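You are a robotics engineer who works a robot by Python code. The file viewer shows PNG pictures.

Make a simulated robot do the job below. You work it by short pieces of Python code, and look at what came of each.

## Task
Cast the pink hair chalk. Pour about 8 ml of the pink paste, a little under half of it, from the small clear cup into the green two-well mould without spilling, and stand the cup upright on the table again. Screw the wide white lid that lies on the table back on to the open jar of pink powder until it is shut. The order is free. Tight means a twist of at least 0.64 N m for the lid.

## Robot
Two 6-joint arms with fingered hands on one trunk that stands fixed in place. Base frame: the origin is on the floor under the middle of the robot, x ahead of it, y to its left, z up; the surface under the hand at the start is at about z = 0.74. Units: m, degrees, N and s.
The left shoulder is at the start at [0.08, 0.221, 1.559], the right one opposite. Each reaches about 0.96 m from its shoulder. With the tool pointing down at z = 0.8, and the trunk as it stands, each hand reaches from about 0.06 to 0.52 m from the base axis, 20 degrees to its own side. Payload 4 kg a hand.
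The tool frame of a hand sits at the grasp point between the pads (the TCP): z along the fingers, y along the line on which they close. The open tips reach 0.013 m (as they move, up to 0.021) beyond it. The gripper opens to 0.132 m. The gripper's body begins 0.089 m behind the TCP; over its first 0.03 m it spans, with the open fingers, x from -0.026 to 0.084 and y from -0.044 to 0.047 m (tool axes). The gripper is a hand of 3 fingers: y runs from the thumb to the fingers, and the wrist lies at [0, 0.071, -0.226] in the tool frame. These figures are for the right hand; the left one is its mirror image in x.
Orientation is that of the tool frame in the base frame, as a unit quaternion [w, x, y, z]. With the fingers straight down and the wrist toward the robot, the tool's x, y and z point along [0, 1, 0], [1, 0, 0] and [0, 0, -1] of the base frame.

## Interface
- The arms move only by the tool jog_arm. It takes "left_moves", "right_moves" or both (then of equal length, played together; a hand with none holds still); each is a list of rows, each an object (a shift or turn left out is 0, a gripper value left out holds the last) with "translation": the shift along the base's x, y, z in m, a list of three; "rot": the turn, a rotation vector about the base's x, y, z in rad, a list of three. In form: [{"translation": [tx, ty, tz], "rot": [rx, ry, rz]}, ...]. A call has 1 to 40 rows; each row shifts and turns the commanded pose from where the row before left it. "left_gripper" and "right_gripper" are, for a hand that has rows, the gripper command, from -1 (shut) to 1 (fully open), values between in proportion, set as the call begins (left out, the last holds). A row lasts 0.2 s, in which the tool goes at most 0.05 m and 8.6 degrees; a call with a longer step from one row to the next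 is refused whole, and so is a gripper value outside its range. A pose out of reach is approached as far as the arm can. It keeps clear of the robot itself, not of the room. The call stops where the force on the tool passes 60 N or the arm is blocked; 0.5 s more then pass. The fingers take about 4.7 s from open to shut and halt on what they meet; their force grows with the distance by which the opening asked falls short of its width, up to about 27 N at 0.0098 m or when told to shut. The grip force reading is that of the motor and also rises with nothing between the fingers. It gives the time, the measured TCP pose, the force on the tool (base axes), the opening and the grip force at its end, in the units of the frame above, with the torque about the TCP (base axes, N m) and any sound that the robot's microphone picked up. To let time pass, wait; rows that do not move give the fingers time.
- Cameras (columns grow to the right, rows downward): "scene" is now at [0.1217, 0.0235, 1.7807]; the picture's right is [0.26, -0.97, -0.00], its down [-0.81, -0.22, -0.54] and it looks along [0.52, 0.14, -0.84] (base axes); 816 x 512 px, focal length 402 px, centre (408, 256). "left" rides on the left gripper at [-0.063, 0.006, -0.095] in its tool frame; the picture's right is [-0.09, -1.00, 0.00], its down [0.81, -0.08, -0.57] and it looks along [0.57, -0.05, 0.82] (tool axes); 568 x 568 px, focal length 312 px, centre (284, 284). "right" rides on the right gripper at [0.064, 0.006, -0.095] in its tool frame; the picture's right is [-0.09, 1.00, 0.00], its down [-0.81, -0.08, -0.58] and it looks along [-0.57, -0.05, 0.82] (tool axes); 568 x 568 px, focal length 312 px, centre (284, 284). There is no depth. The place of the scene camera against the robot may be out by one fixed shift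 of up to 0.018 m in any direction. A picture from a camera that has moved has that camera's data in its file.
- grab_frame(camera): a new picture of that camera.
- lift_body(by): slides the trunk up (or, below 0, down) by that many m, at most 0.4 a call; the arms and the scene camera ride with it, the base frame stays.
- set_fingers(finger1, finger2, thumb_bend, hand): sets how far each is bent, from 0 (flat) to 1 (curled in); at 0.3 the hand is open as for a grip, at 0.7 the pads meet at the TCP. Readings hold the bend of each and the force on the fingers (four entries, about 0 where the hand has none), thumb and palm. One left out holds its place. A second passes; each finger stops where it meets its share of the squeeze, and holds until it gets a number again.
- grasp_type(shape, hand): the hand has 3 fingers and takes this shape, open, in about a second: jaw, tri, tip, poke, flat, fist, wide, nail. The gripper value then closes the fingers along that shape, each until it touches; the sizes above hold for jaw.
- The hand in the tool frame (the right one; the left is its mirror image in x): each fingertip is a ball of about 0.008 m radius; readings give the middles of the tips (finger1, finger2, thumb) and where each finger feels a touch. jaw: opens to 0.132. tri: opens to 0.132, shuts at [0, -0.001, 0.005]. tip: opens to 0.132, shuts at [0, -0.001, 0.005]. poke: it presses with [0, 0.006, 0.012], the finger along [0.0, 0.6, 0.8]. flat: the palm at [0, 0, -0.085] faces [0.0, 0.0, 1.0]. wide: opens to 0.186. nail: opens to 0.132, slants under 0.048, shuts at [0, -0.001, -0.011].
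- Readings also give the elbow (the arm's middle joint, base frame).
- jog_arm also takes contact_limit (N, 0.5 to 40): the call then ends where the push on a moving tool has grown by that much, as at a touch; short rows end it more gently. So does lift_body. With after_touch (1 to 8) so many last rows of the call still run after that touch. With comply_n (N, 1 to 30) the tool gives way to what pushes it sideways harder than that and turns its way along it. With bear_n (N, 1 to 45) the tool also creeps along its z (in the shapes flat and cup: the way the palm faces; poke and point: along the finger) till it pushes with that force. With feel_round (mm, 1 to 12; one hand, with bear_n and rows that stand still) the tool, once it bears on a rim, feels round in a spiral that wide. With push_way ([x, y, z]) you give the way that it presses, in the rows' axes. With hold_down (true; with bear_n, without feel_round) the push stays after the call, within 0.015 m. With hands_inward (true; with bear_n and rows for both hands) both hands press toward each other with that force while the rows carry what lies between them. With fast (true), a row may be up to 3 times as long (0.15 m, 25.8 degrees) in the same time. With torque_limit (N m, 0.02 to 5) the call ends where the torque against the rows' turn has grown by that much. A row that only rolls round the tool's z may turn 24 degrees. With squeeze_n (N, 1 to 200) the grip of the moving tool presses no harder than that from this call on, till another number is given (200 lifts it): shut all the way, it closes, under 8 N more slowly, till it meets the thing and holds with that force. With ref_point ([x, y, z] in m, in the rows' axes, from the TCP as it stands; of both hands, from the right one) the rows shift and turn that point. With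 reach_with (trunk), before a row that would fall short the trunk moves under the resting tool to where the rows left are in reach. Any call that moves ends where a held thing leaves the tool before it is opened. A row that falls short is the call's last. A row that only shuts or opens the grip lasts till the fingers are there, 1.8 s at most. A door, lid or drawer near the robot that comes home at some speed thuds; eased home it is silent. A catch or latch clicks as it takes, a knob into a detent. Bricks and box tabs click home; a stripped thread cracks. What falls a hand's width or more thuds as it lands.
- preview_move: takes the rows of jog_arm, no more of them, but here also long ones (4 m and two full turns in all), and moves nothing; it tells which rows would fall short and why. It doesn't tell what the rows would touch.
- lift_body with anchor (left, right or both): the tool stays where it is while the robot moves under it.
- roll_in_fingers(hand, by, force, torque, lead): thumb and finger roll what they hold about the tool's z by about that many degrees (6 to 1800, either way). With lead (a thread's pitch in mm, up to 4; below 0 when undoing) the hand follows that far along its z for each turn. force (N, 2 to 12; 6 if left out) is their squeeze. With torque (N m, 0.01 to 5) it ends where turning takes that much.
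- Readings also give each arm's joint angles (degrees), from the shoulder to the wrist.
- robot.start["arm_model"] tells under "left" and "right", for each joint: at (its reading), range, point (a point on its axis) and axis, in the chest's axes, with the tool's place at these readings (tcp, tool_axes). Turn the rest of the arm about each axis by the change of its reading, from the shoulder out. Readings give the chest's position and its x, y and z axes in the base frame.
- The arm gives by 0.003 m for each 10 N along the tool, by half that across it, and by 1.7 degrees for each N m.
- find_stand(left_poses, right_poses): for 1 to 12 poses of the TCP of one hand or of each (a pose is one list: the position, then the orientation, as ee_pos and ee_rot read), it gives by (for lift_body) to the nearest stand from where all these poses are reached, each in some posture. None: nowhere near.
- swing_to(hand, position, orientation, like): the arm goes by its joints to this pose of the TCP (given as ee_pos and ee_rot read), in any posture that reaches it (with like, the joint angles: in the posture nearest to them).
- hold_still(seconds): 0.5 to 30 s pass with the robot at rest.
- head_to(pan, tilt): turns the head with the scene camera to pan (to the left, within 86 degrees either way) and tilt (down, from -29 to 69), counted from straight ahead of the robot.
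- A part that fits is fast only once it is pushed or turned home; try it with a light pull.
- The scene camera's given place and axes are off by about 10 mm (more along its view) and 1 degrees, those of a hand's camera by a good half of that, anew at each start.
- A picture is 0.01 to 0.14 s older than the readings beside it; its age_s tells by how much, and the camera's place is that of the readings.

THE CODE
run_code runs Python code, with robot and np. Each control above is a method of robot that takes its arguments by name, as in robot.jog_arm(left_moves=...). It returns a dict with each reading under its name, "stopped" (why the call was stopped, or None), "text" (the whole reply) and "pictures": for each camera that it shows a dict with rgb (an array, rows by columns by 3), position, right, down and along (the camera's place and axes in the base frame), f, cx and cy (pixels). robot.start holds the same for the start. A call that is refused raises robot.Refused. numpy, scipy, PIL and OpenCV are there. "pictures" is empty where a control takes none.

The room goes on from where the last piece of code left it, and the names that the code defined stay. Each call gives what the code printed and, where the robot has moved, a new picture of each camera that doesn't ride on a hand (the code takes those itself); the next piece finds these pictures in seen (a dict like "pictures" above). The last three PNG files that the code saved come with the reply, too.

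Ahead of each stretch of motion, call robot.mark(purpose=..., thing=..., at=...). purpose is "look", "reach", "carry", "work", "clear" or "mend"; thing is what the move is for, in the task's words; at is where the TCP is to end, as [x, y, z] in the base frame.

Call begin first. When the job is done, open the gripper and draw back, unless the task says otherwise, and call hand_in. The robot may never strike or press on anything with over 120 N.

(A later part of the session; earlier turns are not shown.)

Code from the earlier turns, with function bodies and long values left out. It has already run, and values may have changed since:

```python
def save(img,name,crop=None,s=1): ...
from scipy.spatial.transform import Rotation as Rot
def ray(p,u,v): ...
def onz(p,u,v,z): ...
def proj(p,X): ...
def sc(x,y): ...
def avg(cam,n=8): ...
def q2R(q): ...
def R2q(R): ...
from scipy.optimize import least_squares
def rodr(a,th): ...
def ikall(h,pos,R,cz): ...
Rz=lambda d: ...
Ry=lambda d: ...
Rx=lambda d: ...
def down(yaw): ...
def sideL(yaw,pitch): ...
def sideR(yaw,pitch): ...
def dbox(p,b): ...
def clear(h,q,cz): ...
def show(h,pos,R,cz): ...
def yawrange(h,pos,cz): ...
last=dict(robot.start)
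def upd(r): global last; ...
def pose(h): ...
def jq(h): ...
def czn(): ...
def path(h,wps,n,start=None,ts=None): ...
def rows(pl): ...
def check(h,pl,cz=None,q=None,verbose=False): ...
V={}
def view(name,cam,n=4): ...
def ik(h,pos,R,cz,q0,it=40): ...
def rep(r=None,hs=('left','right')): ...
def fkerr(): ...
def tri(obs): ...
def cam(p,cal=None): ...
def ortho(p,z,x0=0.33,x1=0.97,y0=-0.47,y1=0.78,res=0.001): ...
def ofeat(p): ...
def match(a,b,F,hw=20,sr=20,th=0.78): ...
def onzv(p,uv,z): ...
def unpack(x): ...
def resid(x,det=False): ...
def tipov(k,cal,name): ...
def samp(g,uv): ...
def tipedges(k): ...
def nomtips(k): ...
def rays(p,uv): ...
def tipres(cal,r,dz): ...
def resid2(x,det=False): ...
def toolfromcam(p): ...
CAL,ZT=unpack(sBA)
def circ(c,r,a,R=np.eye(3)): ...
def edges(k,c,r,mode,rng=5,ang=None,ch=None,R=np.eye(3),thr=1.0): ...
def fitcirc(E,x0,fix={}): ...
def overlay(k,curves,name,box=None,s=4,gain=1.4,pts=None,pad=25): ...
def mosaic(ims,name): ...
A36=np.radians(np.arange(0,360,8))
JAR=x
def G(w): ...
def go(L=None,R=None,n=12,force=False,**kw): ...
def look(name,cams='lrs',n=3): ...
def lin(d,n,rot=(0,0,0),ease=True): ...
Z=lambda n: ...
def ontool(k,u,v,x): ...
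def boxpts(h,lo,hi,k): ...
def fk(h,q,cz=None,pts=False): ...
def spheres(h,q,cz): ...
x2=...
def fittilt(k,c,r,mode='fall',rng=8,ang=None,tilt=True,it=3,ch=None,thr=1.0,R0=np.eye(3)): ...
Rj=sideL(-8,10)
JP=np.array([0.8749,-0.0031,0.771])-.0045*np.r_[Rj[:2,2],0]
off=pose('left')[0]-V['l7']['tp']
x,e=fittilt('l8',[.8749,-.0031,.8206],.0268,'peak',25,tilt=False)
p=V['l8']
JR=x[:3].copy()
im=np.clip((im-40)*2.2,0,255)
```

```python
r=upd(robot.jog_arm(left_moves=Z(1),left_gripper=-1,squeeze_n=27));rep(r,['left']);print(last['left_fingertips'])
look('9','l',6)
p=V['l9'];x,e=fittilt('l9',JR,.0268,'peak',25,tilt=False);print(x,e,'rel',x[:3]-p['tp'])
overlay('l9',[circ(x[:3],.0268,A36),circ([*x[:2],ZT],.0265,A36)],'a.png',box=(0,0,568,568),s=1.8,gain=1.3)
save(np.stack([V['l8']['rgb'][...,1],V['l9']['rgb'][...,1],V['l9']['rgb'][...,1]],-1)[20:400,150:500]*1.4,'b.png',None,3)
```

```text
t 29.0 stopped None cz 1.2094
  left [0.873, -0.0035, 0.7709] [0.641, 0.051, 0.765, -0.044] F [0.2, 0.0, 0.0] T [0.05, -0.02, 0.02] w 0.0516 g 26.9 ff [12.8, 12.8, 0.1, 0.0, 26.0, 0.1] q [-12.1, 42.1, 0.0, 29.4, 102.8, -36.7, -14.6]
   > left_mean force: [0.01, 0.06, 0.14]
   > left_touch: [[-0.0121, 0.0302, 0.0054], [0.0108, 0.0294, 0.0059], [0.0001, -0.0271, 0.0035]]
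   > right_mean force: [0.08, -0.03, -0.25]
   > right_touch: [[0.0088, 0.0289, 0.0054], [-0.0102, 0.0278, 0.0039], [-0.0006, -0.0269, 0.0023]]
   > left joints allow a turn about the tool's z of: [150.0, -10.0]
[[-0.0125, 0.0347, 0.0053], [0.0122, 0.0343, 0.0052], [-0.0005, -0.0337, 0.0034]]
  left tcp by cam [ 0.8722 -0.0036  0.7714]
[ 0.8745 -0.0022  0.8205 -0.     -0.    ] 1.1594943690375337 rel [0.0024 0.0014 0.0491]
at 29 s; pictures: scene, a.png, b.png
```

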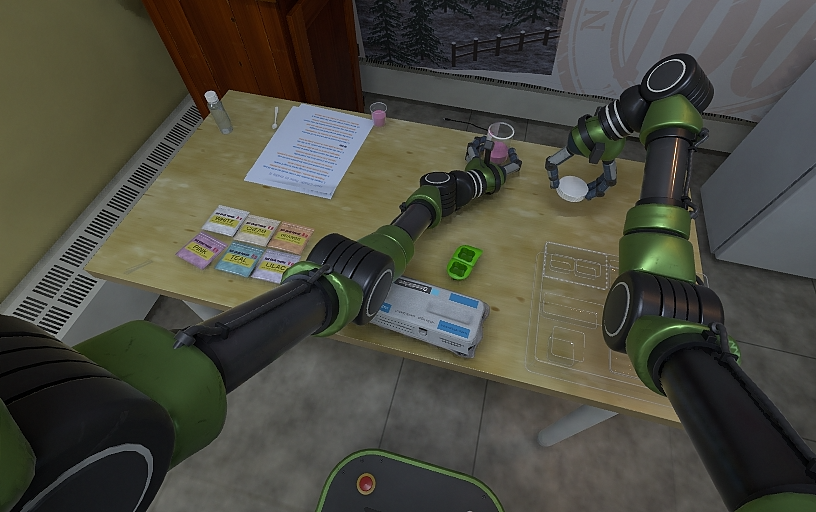

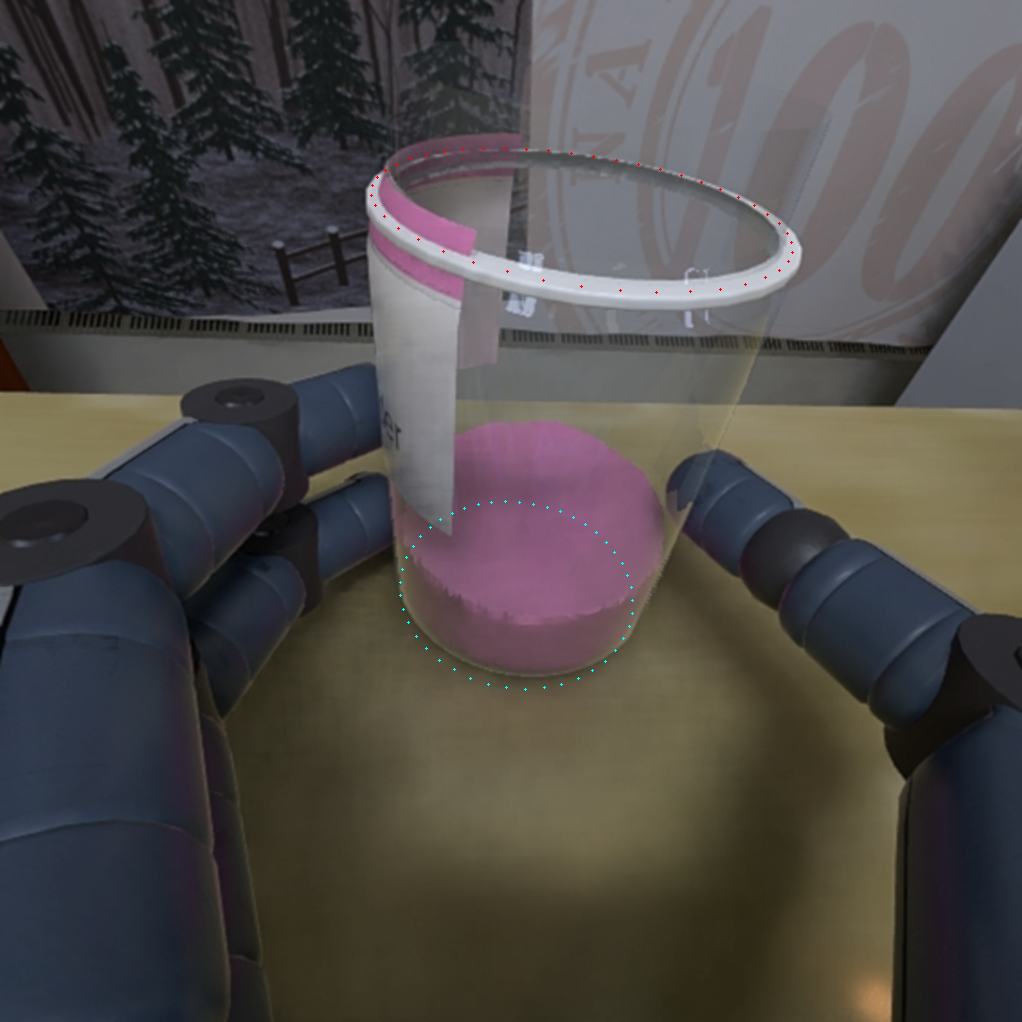

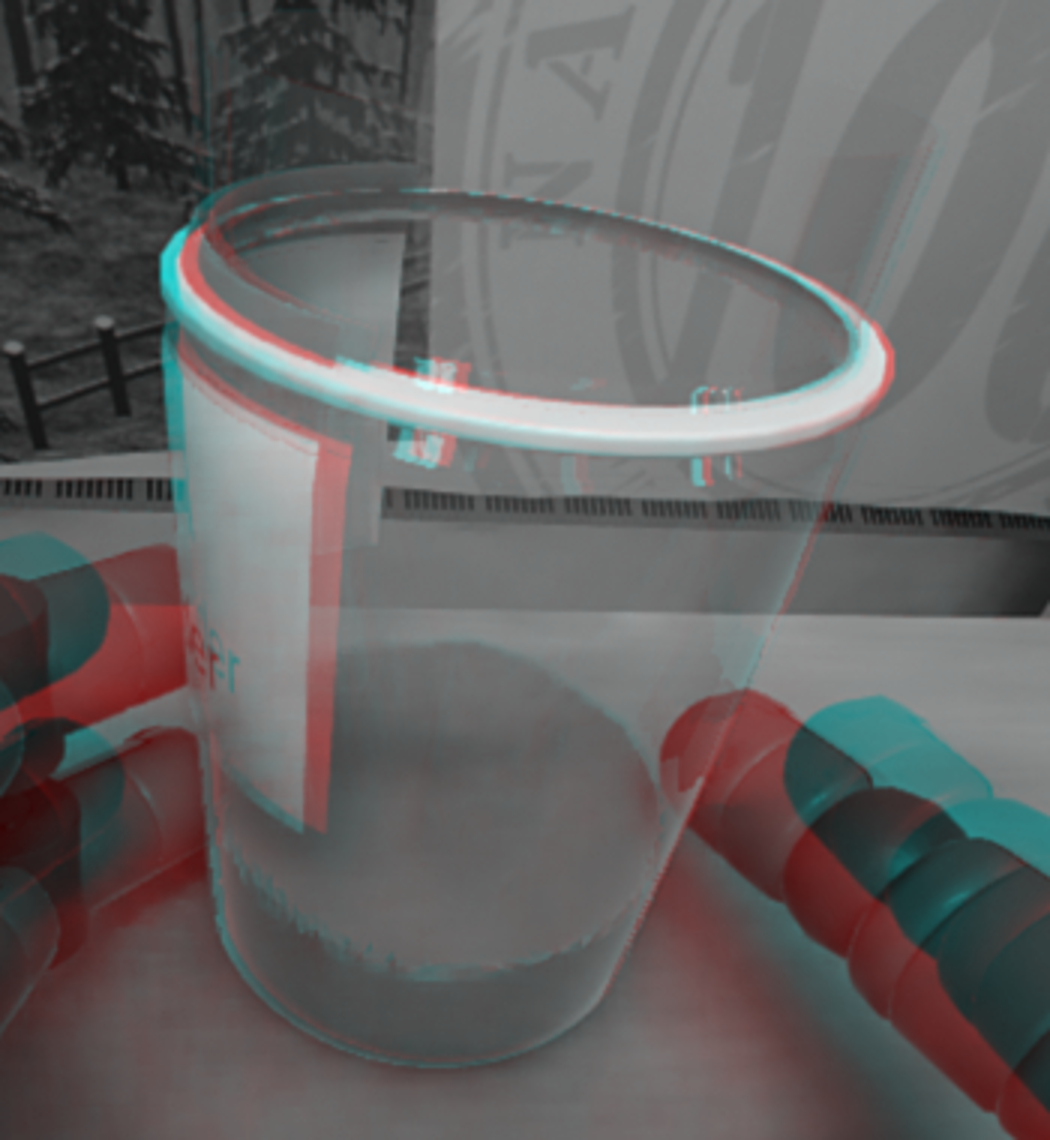

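```python
JHOME=pose('left')
robot.mark(purpose='carry',thing='open jar of pink powder',at=[0.711,-0.028,0.771])
go(L=[((0.866,-0.005,0.793),sideL(-11,10)),((0.795,-0.022,0.80),sideL(-36,10)),((0.722,-0.028,0.795),sideL(-60,10)),((0.711,-0.028,0.778),sideL(-63,10))],n=16)
r=upd(robot.jog_arm(left_moves=lin([0,0,-.0085],7,ease=False),contact_limit=2.5));rep(r,['left'])
look('10')
p=V['l10'];x,e=fittilt('l10',p['tp']+[.002,-.002,.049],.0268,'peak',25,tilt=False);print(x,e,'rel',x[:3]-p['tp'])
save(np.stack([V['l9']['rgb'][...,1],V['l10']['rgb'][...,1],V['l10']['rgb'][...,1]],-1),'b.png',None,1.8)
```

```text
left end q [ -2.  40.  34.  79. -99. -11.] maxerr 0.0002 max dq 6 clear (0.018, 'palm', 'table') step 0.015 4.9
t 33.5 stopped None cz 1.2094
  left [0.7106, -0.0294, 0.7774] [0.547, 0.401, 0.652, -0.338] F [0.4, -0.1, -0.8] T [0.0, 0.0, 0.01] w 0.0516 g 27.0 ff [12.8, 12.8, 0.1, 0.0, 26.1, 0.0] q [-1.9, 40.5, 0.0, 33.6, 79.5, -99.2, -11.3]
   > left_touch: [[-0.0119, 0.0296, 0.0065], [0.0122, 0.0291, 0.0064], [-0.0005, -0.0268, 0.0027]]
   > right_touch: [[0.0086, 0.0281, 0.005], [-0.0096, 0.0267, 0.0038], [0.0001, -0.0275, 0.0031]]
   > left joints allow a turn about the tool's z of: [170.0, -160.0]
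t 35.6 stopped stopped in row 7 (left hand): the force on the tool changed by as much as was asked; the commanded pose now lies on the row's line, as far along as the tool got cz 1.2094
  left [0.7124, -0.0274, 0.7709] [0.547, 0.401, 0.652, -0.338] F [-0.4, -0.3, 0.0] T [0.01, 0.0, 0.01] w 0.0516 g 26.6 ff [12.9, 13.0, 0.0, 0.1, 26.3, 0.1] q [-1.8, 42.4, 0.0, 28.7, 79.0, -98.7, -14.2]
   > left_touch: [[-0.0117, 0.0297, 0.0062], [0.0117, 0.0277, 0.0057], [0.0003, -0.0277, 0.0028]]
   > right_touch: [[0.0095, 0.0276, 0.0054], [-0.0103, 0.0269, 0.0043], [0.0, -0.0274, 0.0036]]
   > left joints allow a turn about the tool's z of: [170.0, -10.0]
   > stopped in row 7 (left hand): the force on the tool changed by as much as was asked; the commanded pose now lies on the row's line, as far along as the tool got
  left tcp by cam [ 0.7108 -0.0277  0.7711]
  right tcp by cam [ 0.7185 -0.157   0.8458]
[ 0.7131 -0.0292  0.8202 -0.     -0.    ] 1.82931379963544 rel [ 0.0023 -0.0015  0.0492]
at 36 s; pictures: scene, b.png
```

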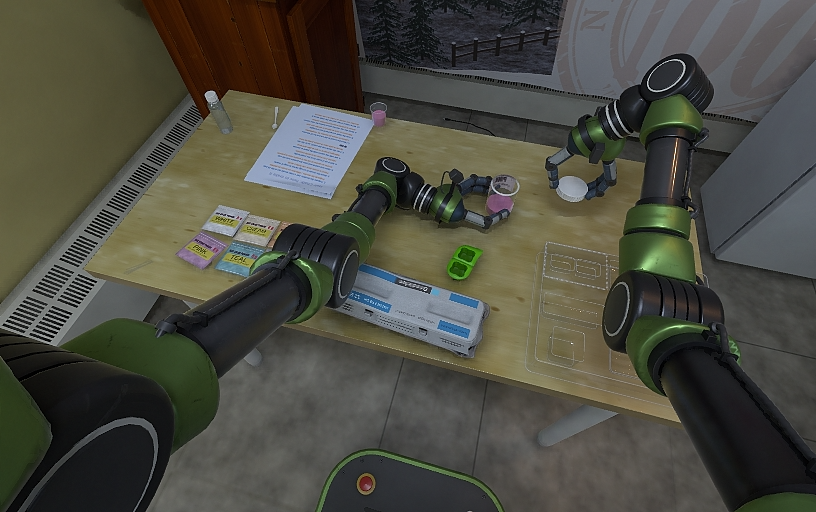

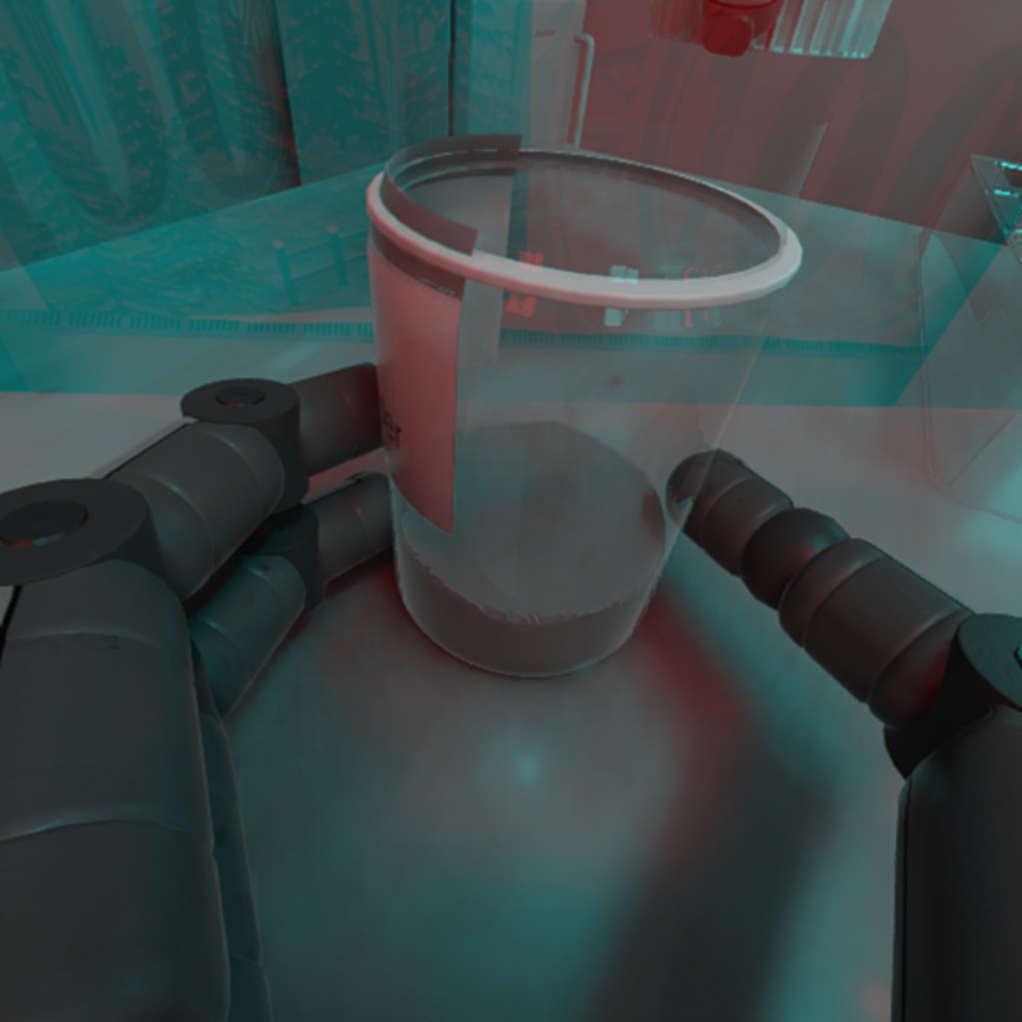

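```python
JW=x[:3].copy()
p=V['r10'];xl,e=fittilt('r10',p['tp']+[0,0,-.001],.0286);nl=p['tR'].T@Rot.from_rotvec([xl[3],xl[4],0]).as_matrix()[:,2];cl=p['tR'].T@(xl[:3]-p['tp']);print(cl,np.degrees(nl[:2]))
ax=np.cross(nl,[0,0,-1.]);Rc=Rot.from_rotvec(ax*0.93).as_matrix()
for yaw in [-50,-60,-65,-70,-75,-80]:
    print(yaw,[ik('right',[JW[0],JW[1],z],down(yaw)@Rc,czn(),jq('right')) for z in(.86,.838)])
```

```text
[0.0001 0.     0.0006] [2.2915 0.1088]
-50 [(array([ -11.2459,   60.5892,   40.25  ,   39.6099, -115.    ,   73.5462]), np.float64(0.006678981579635689)), (array([ -11.1662,   58.1526,   41.8892,   39.2169, -114.4299,   72.5377]), np.float64(3.7161090712182705e-05))]
-60 [(array([ -10.857 ,   55.6865,   50.4637,   41.9147, -112.9135,   84.7022]), np.float64(4.626347616158336e-06)), (array([ -10.857 ,   54.8836,   48.3417,   41.1379, -110.7234,   82.6131]), np.float64(8.013047763624574e-06))]
-65 [(array([ -10.7659,   54.2328,   53.334 ,   42.2675, -110.8067,   89.4769]), np.float64(0.00012132065183196659)), (array([ -10.766 ,   53.3365,   51.3738,   41.5801, -108.6783,   87.4471]), np.float64(0.0001780123135564859))]
-70 [(array([ -10.7197,   52.8939,   55.9603,   42.2792, -108.595 ,   94.097 ]), np.float64(5.829156187023912e-05)), (array([ -10.7198,   51.9409,   54.0852,   41.6799, -106.4909,   92.112 ]), np.float64(8.63401248706062e-05))]
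-75 [(array([ -10.7199,   51.6096,   58.4695,   41.9729, -106.3407,   98.6241]), np.float64(2.8542895157050158e-05)), (array([ -10.72  ,   50.6033,   56.6709,   41.4618, -104.2462,   96.6886]), np.float64(4.230211827577774e-05))]
-80 [(array([ -10.7679,   50.3839,   60.8539,   41.3606, -104.0652,  103.0784]), np.float64(1.4693914039626319e-05)), (array([ -10.768 ,   49.3289,   59.1223,   40.9363, -101.9663,  101.1962]), np.float64(2.157972057267552e-05))]
at 36 s; pictures: none, as the robot has not moved
```

```python
def lidfit(k,z=0.0005,ang=np.r_[-50:51:3,120:250:3]):
    p=V[k];R0=np.c_[p['tR'][:,0],-p['tR'][:,1],-p['tR'][:,2]]
    xl,e=fittilt(k,p['tp']+p['tR']@[0,.0008,z],.0286,R0=R0,ang=ang,rng=6,it=4);n=(Rot.from_rotvec([xl[3],xl[4],0]).as_matrix()@R0)[:,2]
    return p['tR'].T@(xl[:3]-p['tp']),p['tR'].T@n,e
for k in['r5','r6','r7','r10']:
    c_,n_,e=lidfit(k,ang=np.r_[-48:70:3,112:232:3]);print(k,c_,np.degrees(n_[:2]),e)
p=V['r10'];n=p['tR']@n_;a=np.cross(n,[1,0,0]);a/=np.linalg.norm(a)
overlay('r10',[circ(p['tp']+p['tR']@c_,.0286,np.radians(np.arange(0,360,4)),np.c_[a,np.cross(n,a),n]),circ(p['tp']+p['tR']@c_-.014*n,.0286,np.radians(np.arange(0,360,4)),np.c_[a,np.cross(n,a),n])],'a.png',s=5,gain=1.2)
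```

```text
r5 [-0.0001  0.0016  0.0023] [0.3996 0.0509] 0.662691038126606
r6 [0.0002 0.0011 0.0004] [2.2534 1.527 ] 0.7706431566757016
r7 [0.0001 0.0009 0.0004] [1.8113 1.4804] 0.49371152475096225
r10 [0.0001 0.     0.0006] [2.2212 0.1398] 0.36583619945752477
at 36 s; pictures: a.png
```

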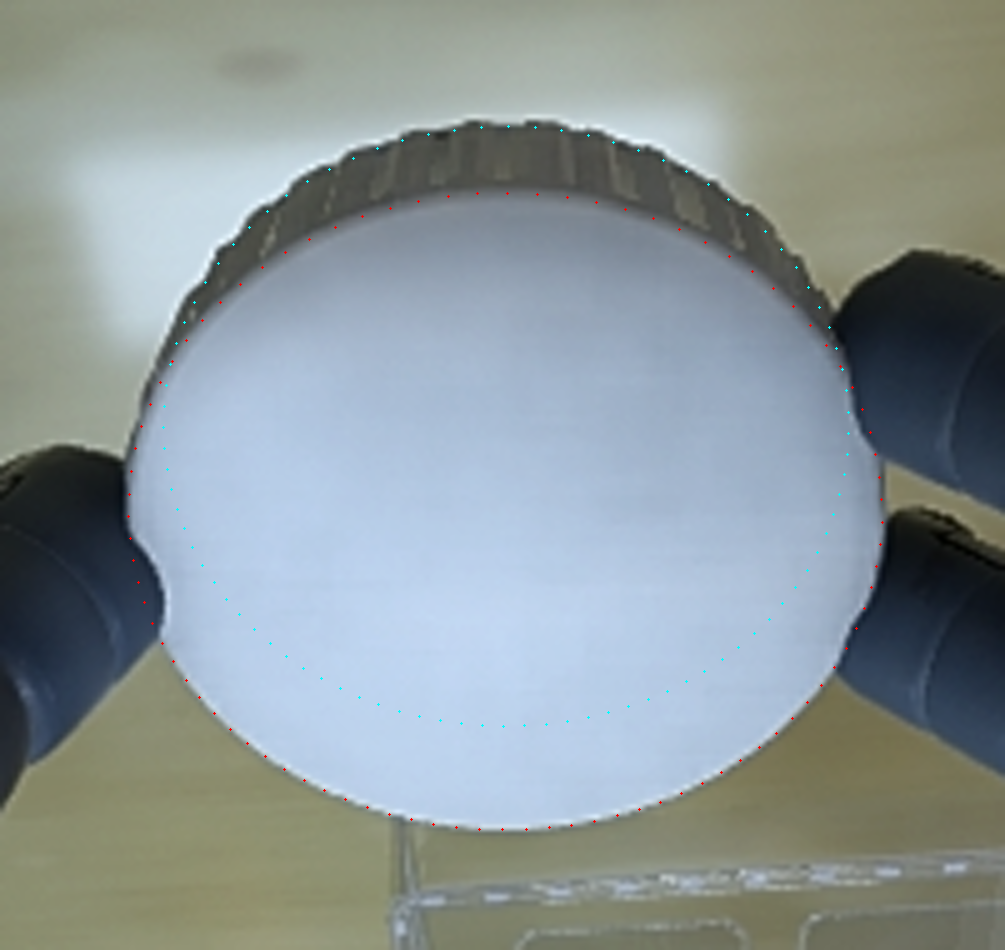

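```python
nl=np.array([np.radians(1.85),np.radians(.1),-1.]);nl/=np.linalg.norm(nl);Rc=Rot.from_rotvec(np.cross(nl,[0,0,-1.])).as_matrix();print(Rc@nl)
robot.mark(purpose='carry',thing='wide white lid',at=[float(JW[0]),float(JW[1]),0.84])
off=pose('right')[0]-V['r10']['tp'];print(off)
go(R=[((0.718,-0.105,0.864),down(-80)@Rc),(np.array([JW[0],JW[1],0.858])+off,down(-62)@Rc)],n=12)
look('11',n=5)
c_,n_,e=lidfit('r11',ang=np.r_[-48:70:3,112:232:3]);p=V['r11'];print(c_,np.degrees(n_[:2]),e,'world',p['tp']+p['tR']@c_,np.degrees(p['tR']@n_)[:2])
LW=p['tp']+p['tR']@c_
overlay('l11',[circ(JW,.0268,A36),circ(JW+[0,0,.0133],.025,A36),circ(LW-[0,0,.014],.0286,A36)],'a.png',box=(0,0,568,568),s=1.8,gain=1.6)
overlay('r11',[circ(JW,.0268,A36),circ(JW+[0,0,.0133],.025,A36),circ(LW-[0,0,.014],.0286,A36)],'b.png',box=(100,50,480,400),s=3,gain=1.3)
```

```text
[ 0.  0. -1.]
[ 0.0008 -0.0006 -0.001 ]
right end q [ -11.   55.   51.   42. -112.   86.] maxerr 0.0002 max dq 2 clear (0.138, 'el', 'tray') step 0.015 3.3
t 38.5 stopped None cz 1.21
  right [0.7131, -0.0303, 0.8561] [-0.002, 0.97, 0.241, 0.018] F [0.1, 0.3, 0.0] T [-0.02, 0.01, -0.08] w 0.0501 g 14.4 ff [6.9, 6.6, 0.0, 0.0, 13.4, 0.0] q [-10.8, 54.8, 0.0, 51.7, 41.7, -111.8, 86.4]
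   > left_touch: [[-0.0118, 0.0303, 0.0063], [0.011, 0.029, 0.0068], [-0.0003, -0.0276, 0.003]]
   > right_touch: [[0.0088, 0.0285, 0.0052], [-0.0109, 0.0274, 0.0039], [0.0009, -0.0273, 0.0032]]
   > right joints allow a turn about the tool's z of: [90.0, -10.0]
  left tcp by cam [ 0.7107 -0.0273  0.7711]
  right tcp by cam [ 0.7137 -0.0291  0.8564]
[ 0.0002 -0.0001  0.0004] [ 2.0069 -0.358 ] 0.5680694572843259 world [ 0.7138 -0.0289  0.8559] [-0.3931  0.5439]
at 39 s; pictures: scene, a.png, b.png
```

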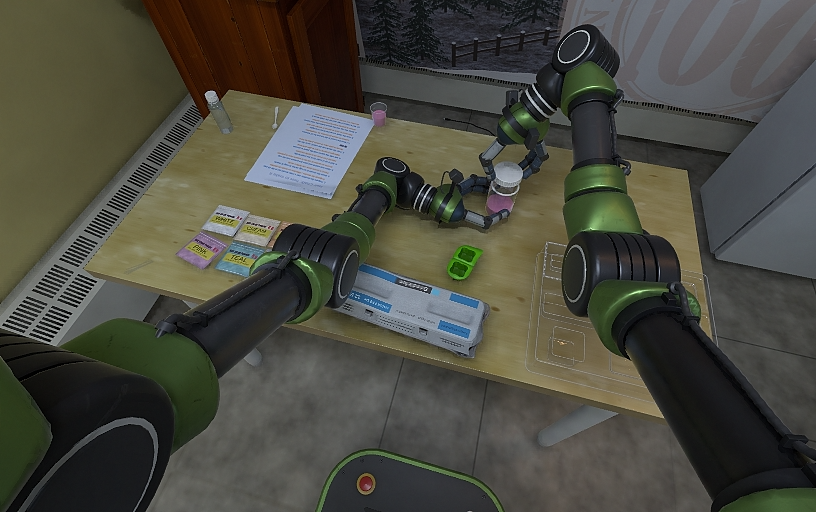

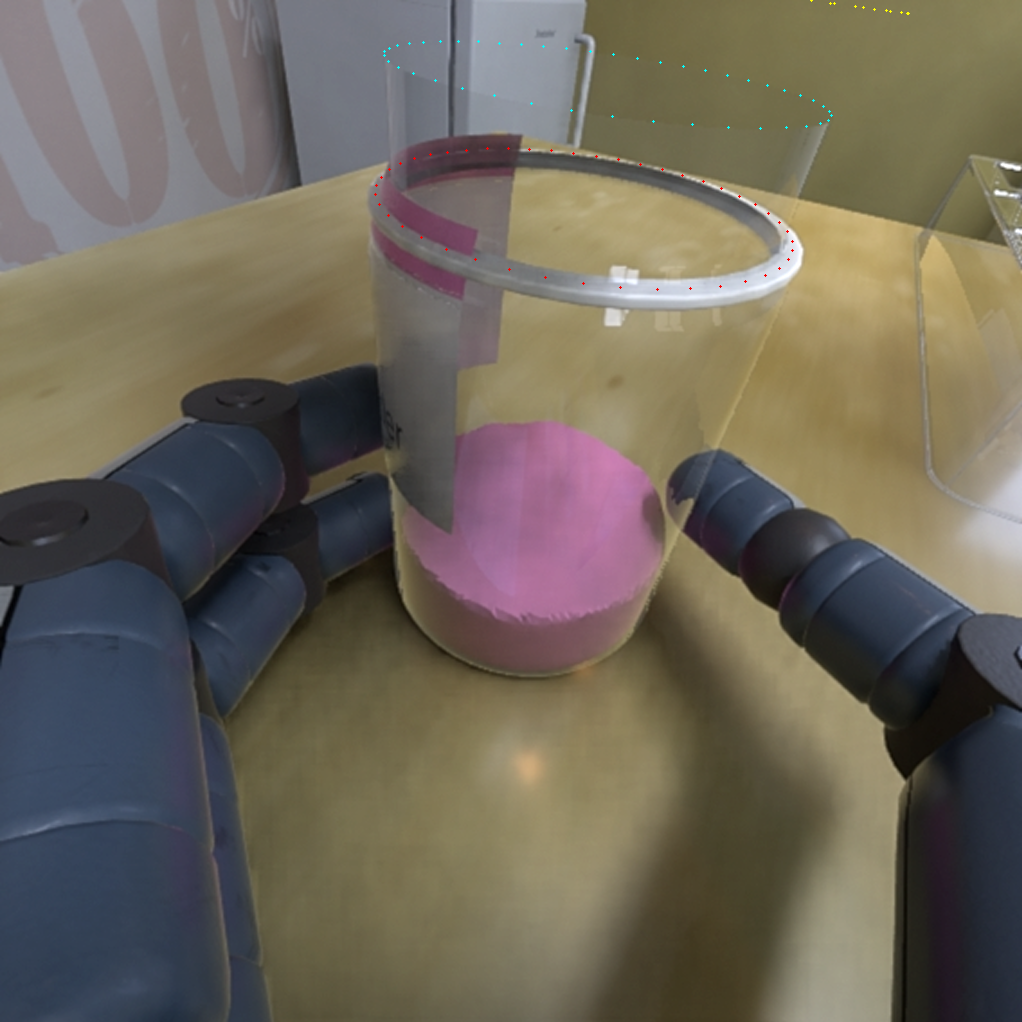

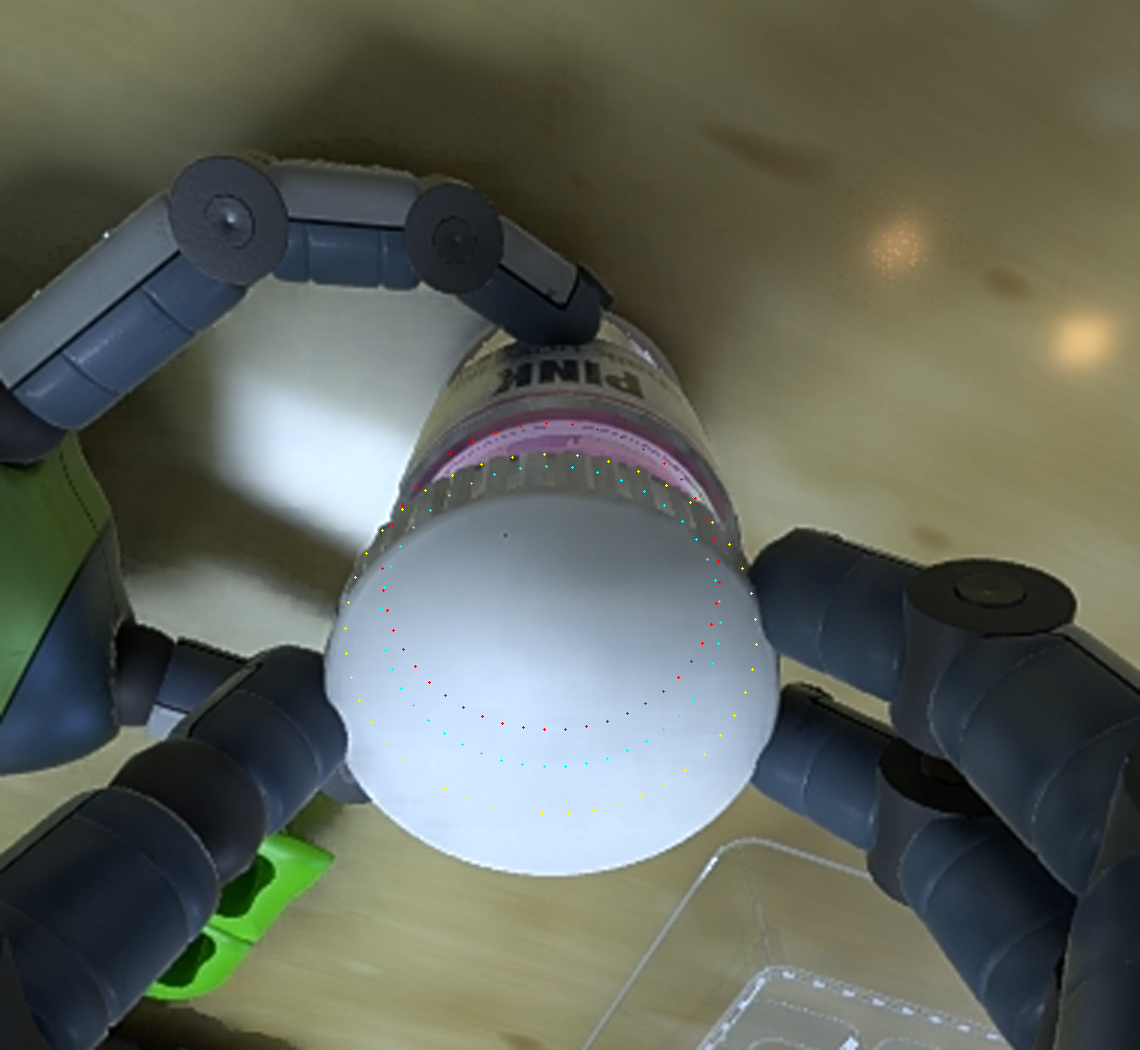

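```python
p=V['r11'];R0=np.c_[p['tR'][:,0],-p['tR'][:,1],-p['tR'][:,2]];yaw0=np.arctan2(R0[1,0],R0[0,0]);R0=Rz(np.degrees(yaw0))
c=JW+.0027*p['tR'][:,0]+.0023*p['tR'][:,1];c[2]=JW[2]
AA=np.radians(np.arange(-90,91,4))
overlay('r11',[circ(c,.0281,AA,R0),circ(c+[0,0,.001],.026,AA,R0),circ(c+[0,0,.0133],.025,AA,R0)],'b.png',box=(215,140,365,250),s=8,gain=1.5)
overlay('l11',[circ(JW,.0281,A36),circ(JW+[0,0,.001],.026,A36),circ(JW+[0,0,.0133],.025,A36)],'a.png',box=(180,0,500,200),s=4,gain=1.5)
mosaic([overlay('s11',[circ(JW,.0268,A36),circ(LW,.0286,A36)],None,s=12,gain=1.3,pad=18)],'c.png')
print(c,LW)
```

```text
[ 0.7165 -0.03    0.8202] [ 0.7138 -0.0289  0.8559]
at 39 s; pictures: b.png, a.png, c.png
```

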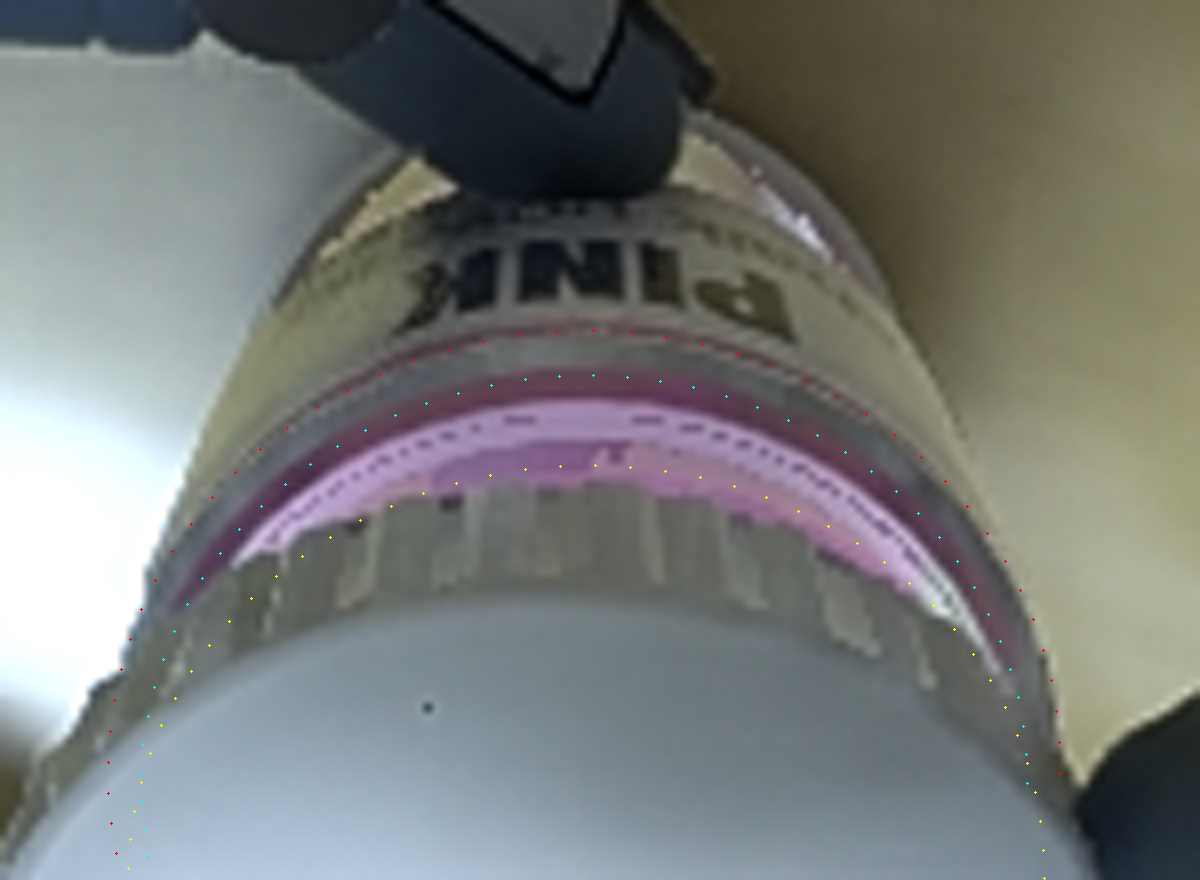

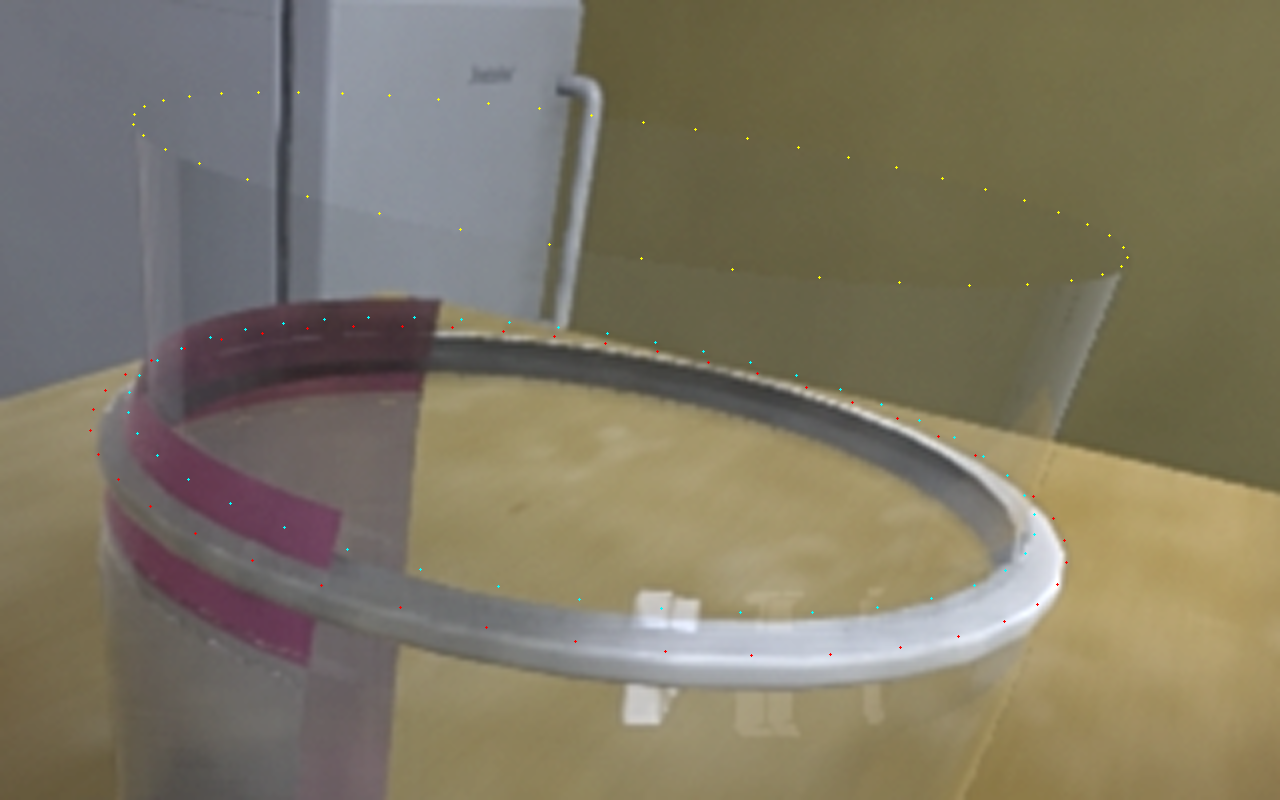

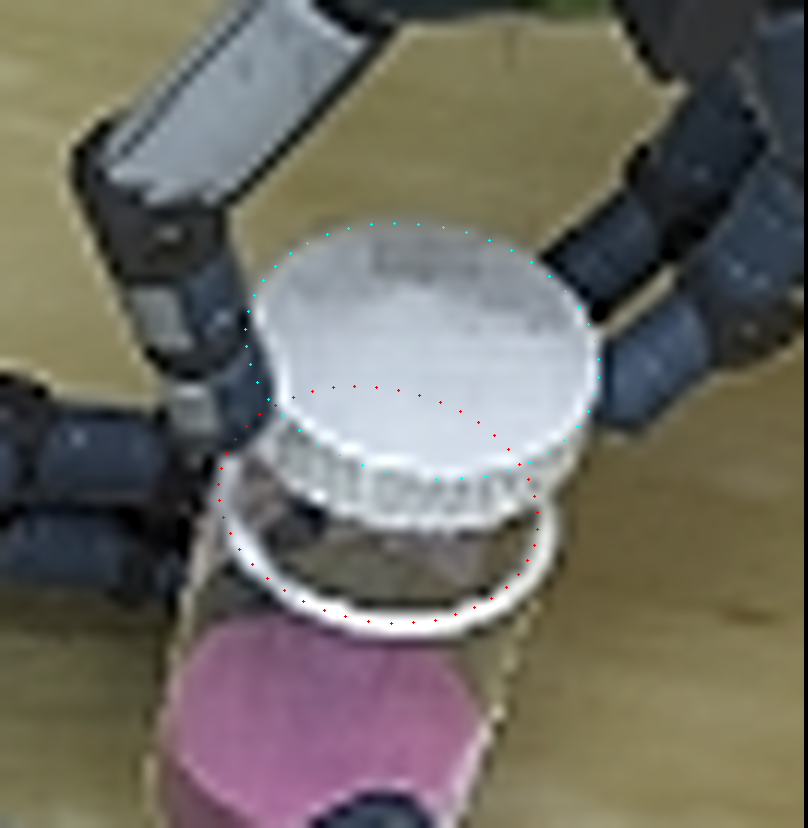

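```python
r=upd(robot.jog_arm(right_moves=lin([.002,-.0013,-.006],3)));rep(r,['right'])
look('12',n=4)
p=V['r12'];c_,n_,e=lidfit('r12',ang=np.r_[-48:70:3,112:232:3]);LW=p['tp']+p['tR']@c_;print(LW,np.degrees(p['tR']@n_)[:2])
JWl=JW+V['l12']['tp']-V['l10']['tp']
overlay('l12',[circ(JWl,.0281,A36),circ(JWl+[0,0,.0133],.025,A36),circ(JWl+[0,0,.017],.029,A36)],'a.png',box=(170,0,530,200),s=4,gain=1.5)
c=np.r_[LW[:2],JW[2]-.001]
overlay('r12',[circ(c,.0281,AA,R0),circ(c+[0,0,.001],.026,AA,R0)],'b.png',box=(215,140,365,250),s=8,gain=1.5)
```

```text
t 39.5 stopped None cz 1.21
  right [0.717, -0.0314, 0.8503] [-0.002, 0.97, 0.241, 0.018] F [-0.2, 0.0, 0.3] T [-0.03, 0.02, 0.01] w 0.0503 g 14.1 ff [7.1, 7.4, 0.0, 0.0, 14.3, 0.0] q [-10.7, 55.1, 0.0, 50.2, 41.4, -110.9, 85.4]
   > left_touch: [[-0.0124, 0.0305, 0.0058], [0.0113, 0.0289, 0.006], [-0.0003, -0.0281, 0.0027]]
   > right_touch: [[0.009, 0.0298, 0.0037], [-0.0098, 0.0279, 0.0043], [-0.0003, -0.0271, 0.0029]]
   > right joints allow a turn about the tool's z of: [90.0, -10.0]
  left tcp by cam [ 0.7108 -0.0273  0.7711]
  right tcp by cam [ 0.7157 -0.0294  0.8508]
[ 0.7162 -0.0298  0.8508] [-0.785  -0.3313]
at 40 s; pictures: scene, a.png, b.png
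```

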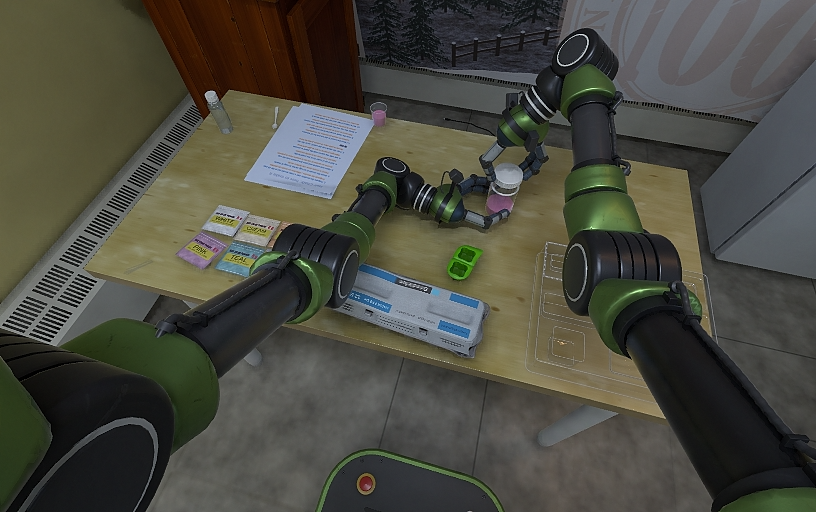

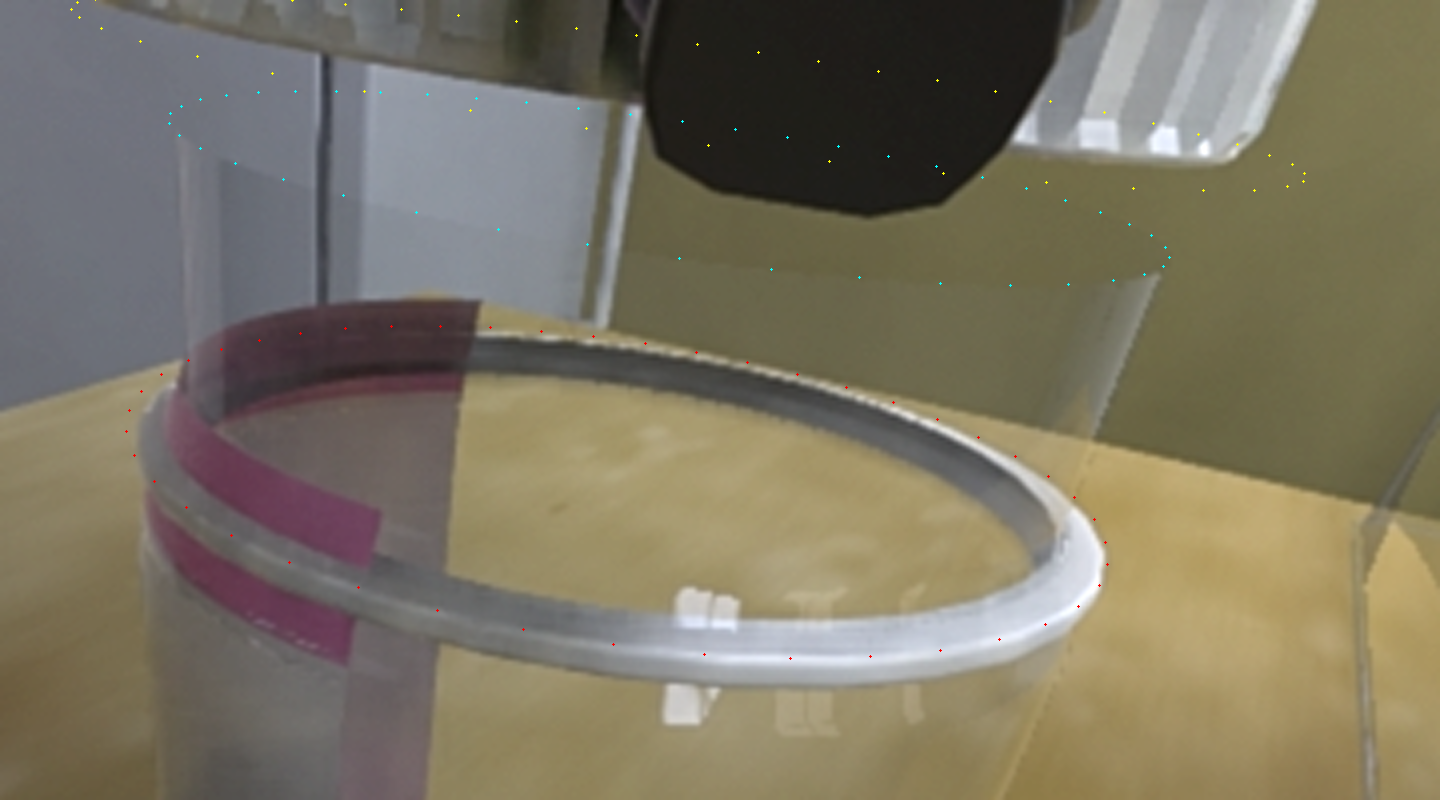

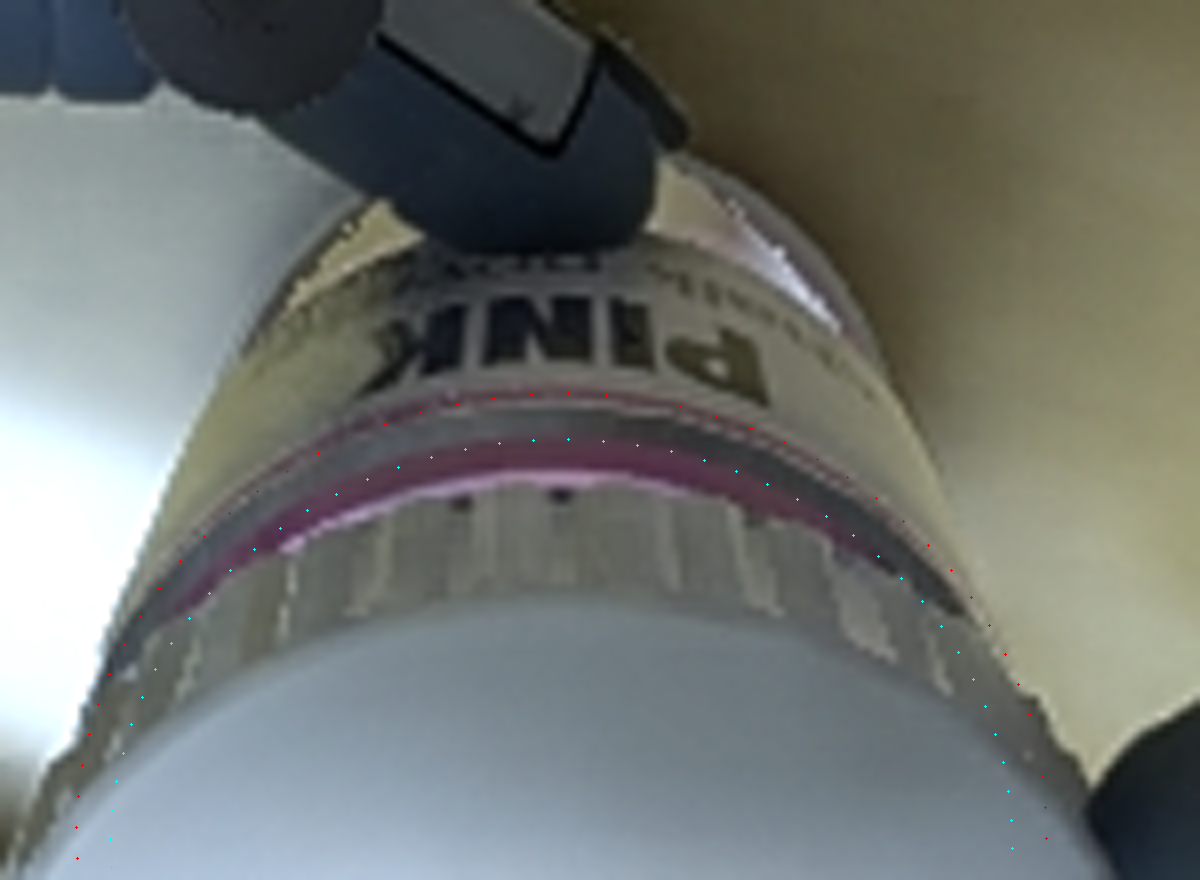

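```python
d=-.0008*np.array([.89,.45,0])
r=upd(robot.jog_arm(right_moves=lin(d+[0,0,-.003],2,ease=False)+lin([0,0,-.015],10,ease=False),contact_limit=3));rep(r)
look('13',n=3)
JWl=JW+V['l13']['tp']-V['l10']['tp']
overlay('l13',[circ(JWl,.0281,A36),circ(JWl+[0,0,.0133],.025,A36),circ(JWl+[0,0,.006],.0286,A36)],'a.png',box=(170,0,530,200),s=4,gain=1.5)
save(V['r13']['rgb'],'b.png',(100,50,480,400),3)
```

```text
t 42.3 stopped stopped in row 11 (right hand): the force on the tool changed by as much as was asked; the commanded pose now lies on the row's line, as far along as the tool got cz 1.21
  left [0.7127, -0.027, 0.7712] [0.547, 0.399, 0.653, -0.34] F [2.5, -0.1, 0.7] T [-0.03, 0.1, 0.01] w 0.0516 g 27.3 ff [12.9, 13.8, 0.0, 0.0, 25.2, 0.0] q [-1.8, 42.6, 0.0, 28.5, 79.1, -98.7, -14.1]
  right [0.7162, -0.0324, 0.8389] [-0.002, 0.97, 0.241, 0.018] F [-1.8, -0.1, 0.3] T [-0.02, -0.01, -0.02] w 0.0506 g 14.4 ff [6.9, 7.4, 0.1, 0.0, 14.8, 0.0] q [-10.6, 54.5, 0.0, 49.4, 41.1, -109.9, 84.4]
   > left_touch: [[-0.0117, 0.0307, 0.0058], [0.0108, 0.029, 0.0058], [0.0004, -0.0281, 0.0026]]
   > right_touch: [[0.0096, 0.0282, 0.0043], [-0.0094, 0.0274, 0.0039], [0.0003, -0.027, 0.0035]]
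   > right joints allow a turn about the tool's z of: [90.0, -30.0]
   > stopped in row 11 (right hand): the force on the tool changed by as much as was asked; the commanded pose now lies on the row's line, as far along as the tool got
  left tcp by cam [ 0.712  -0.0274  0.7708]
  right tcp by cam [ 0.7145 -0.0311  0.8398]
at 42 s; pictures: scene, a.png, b.png
```

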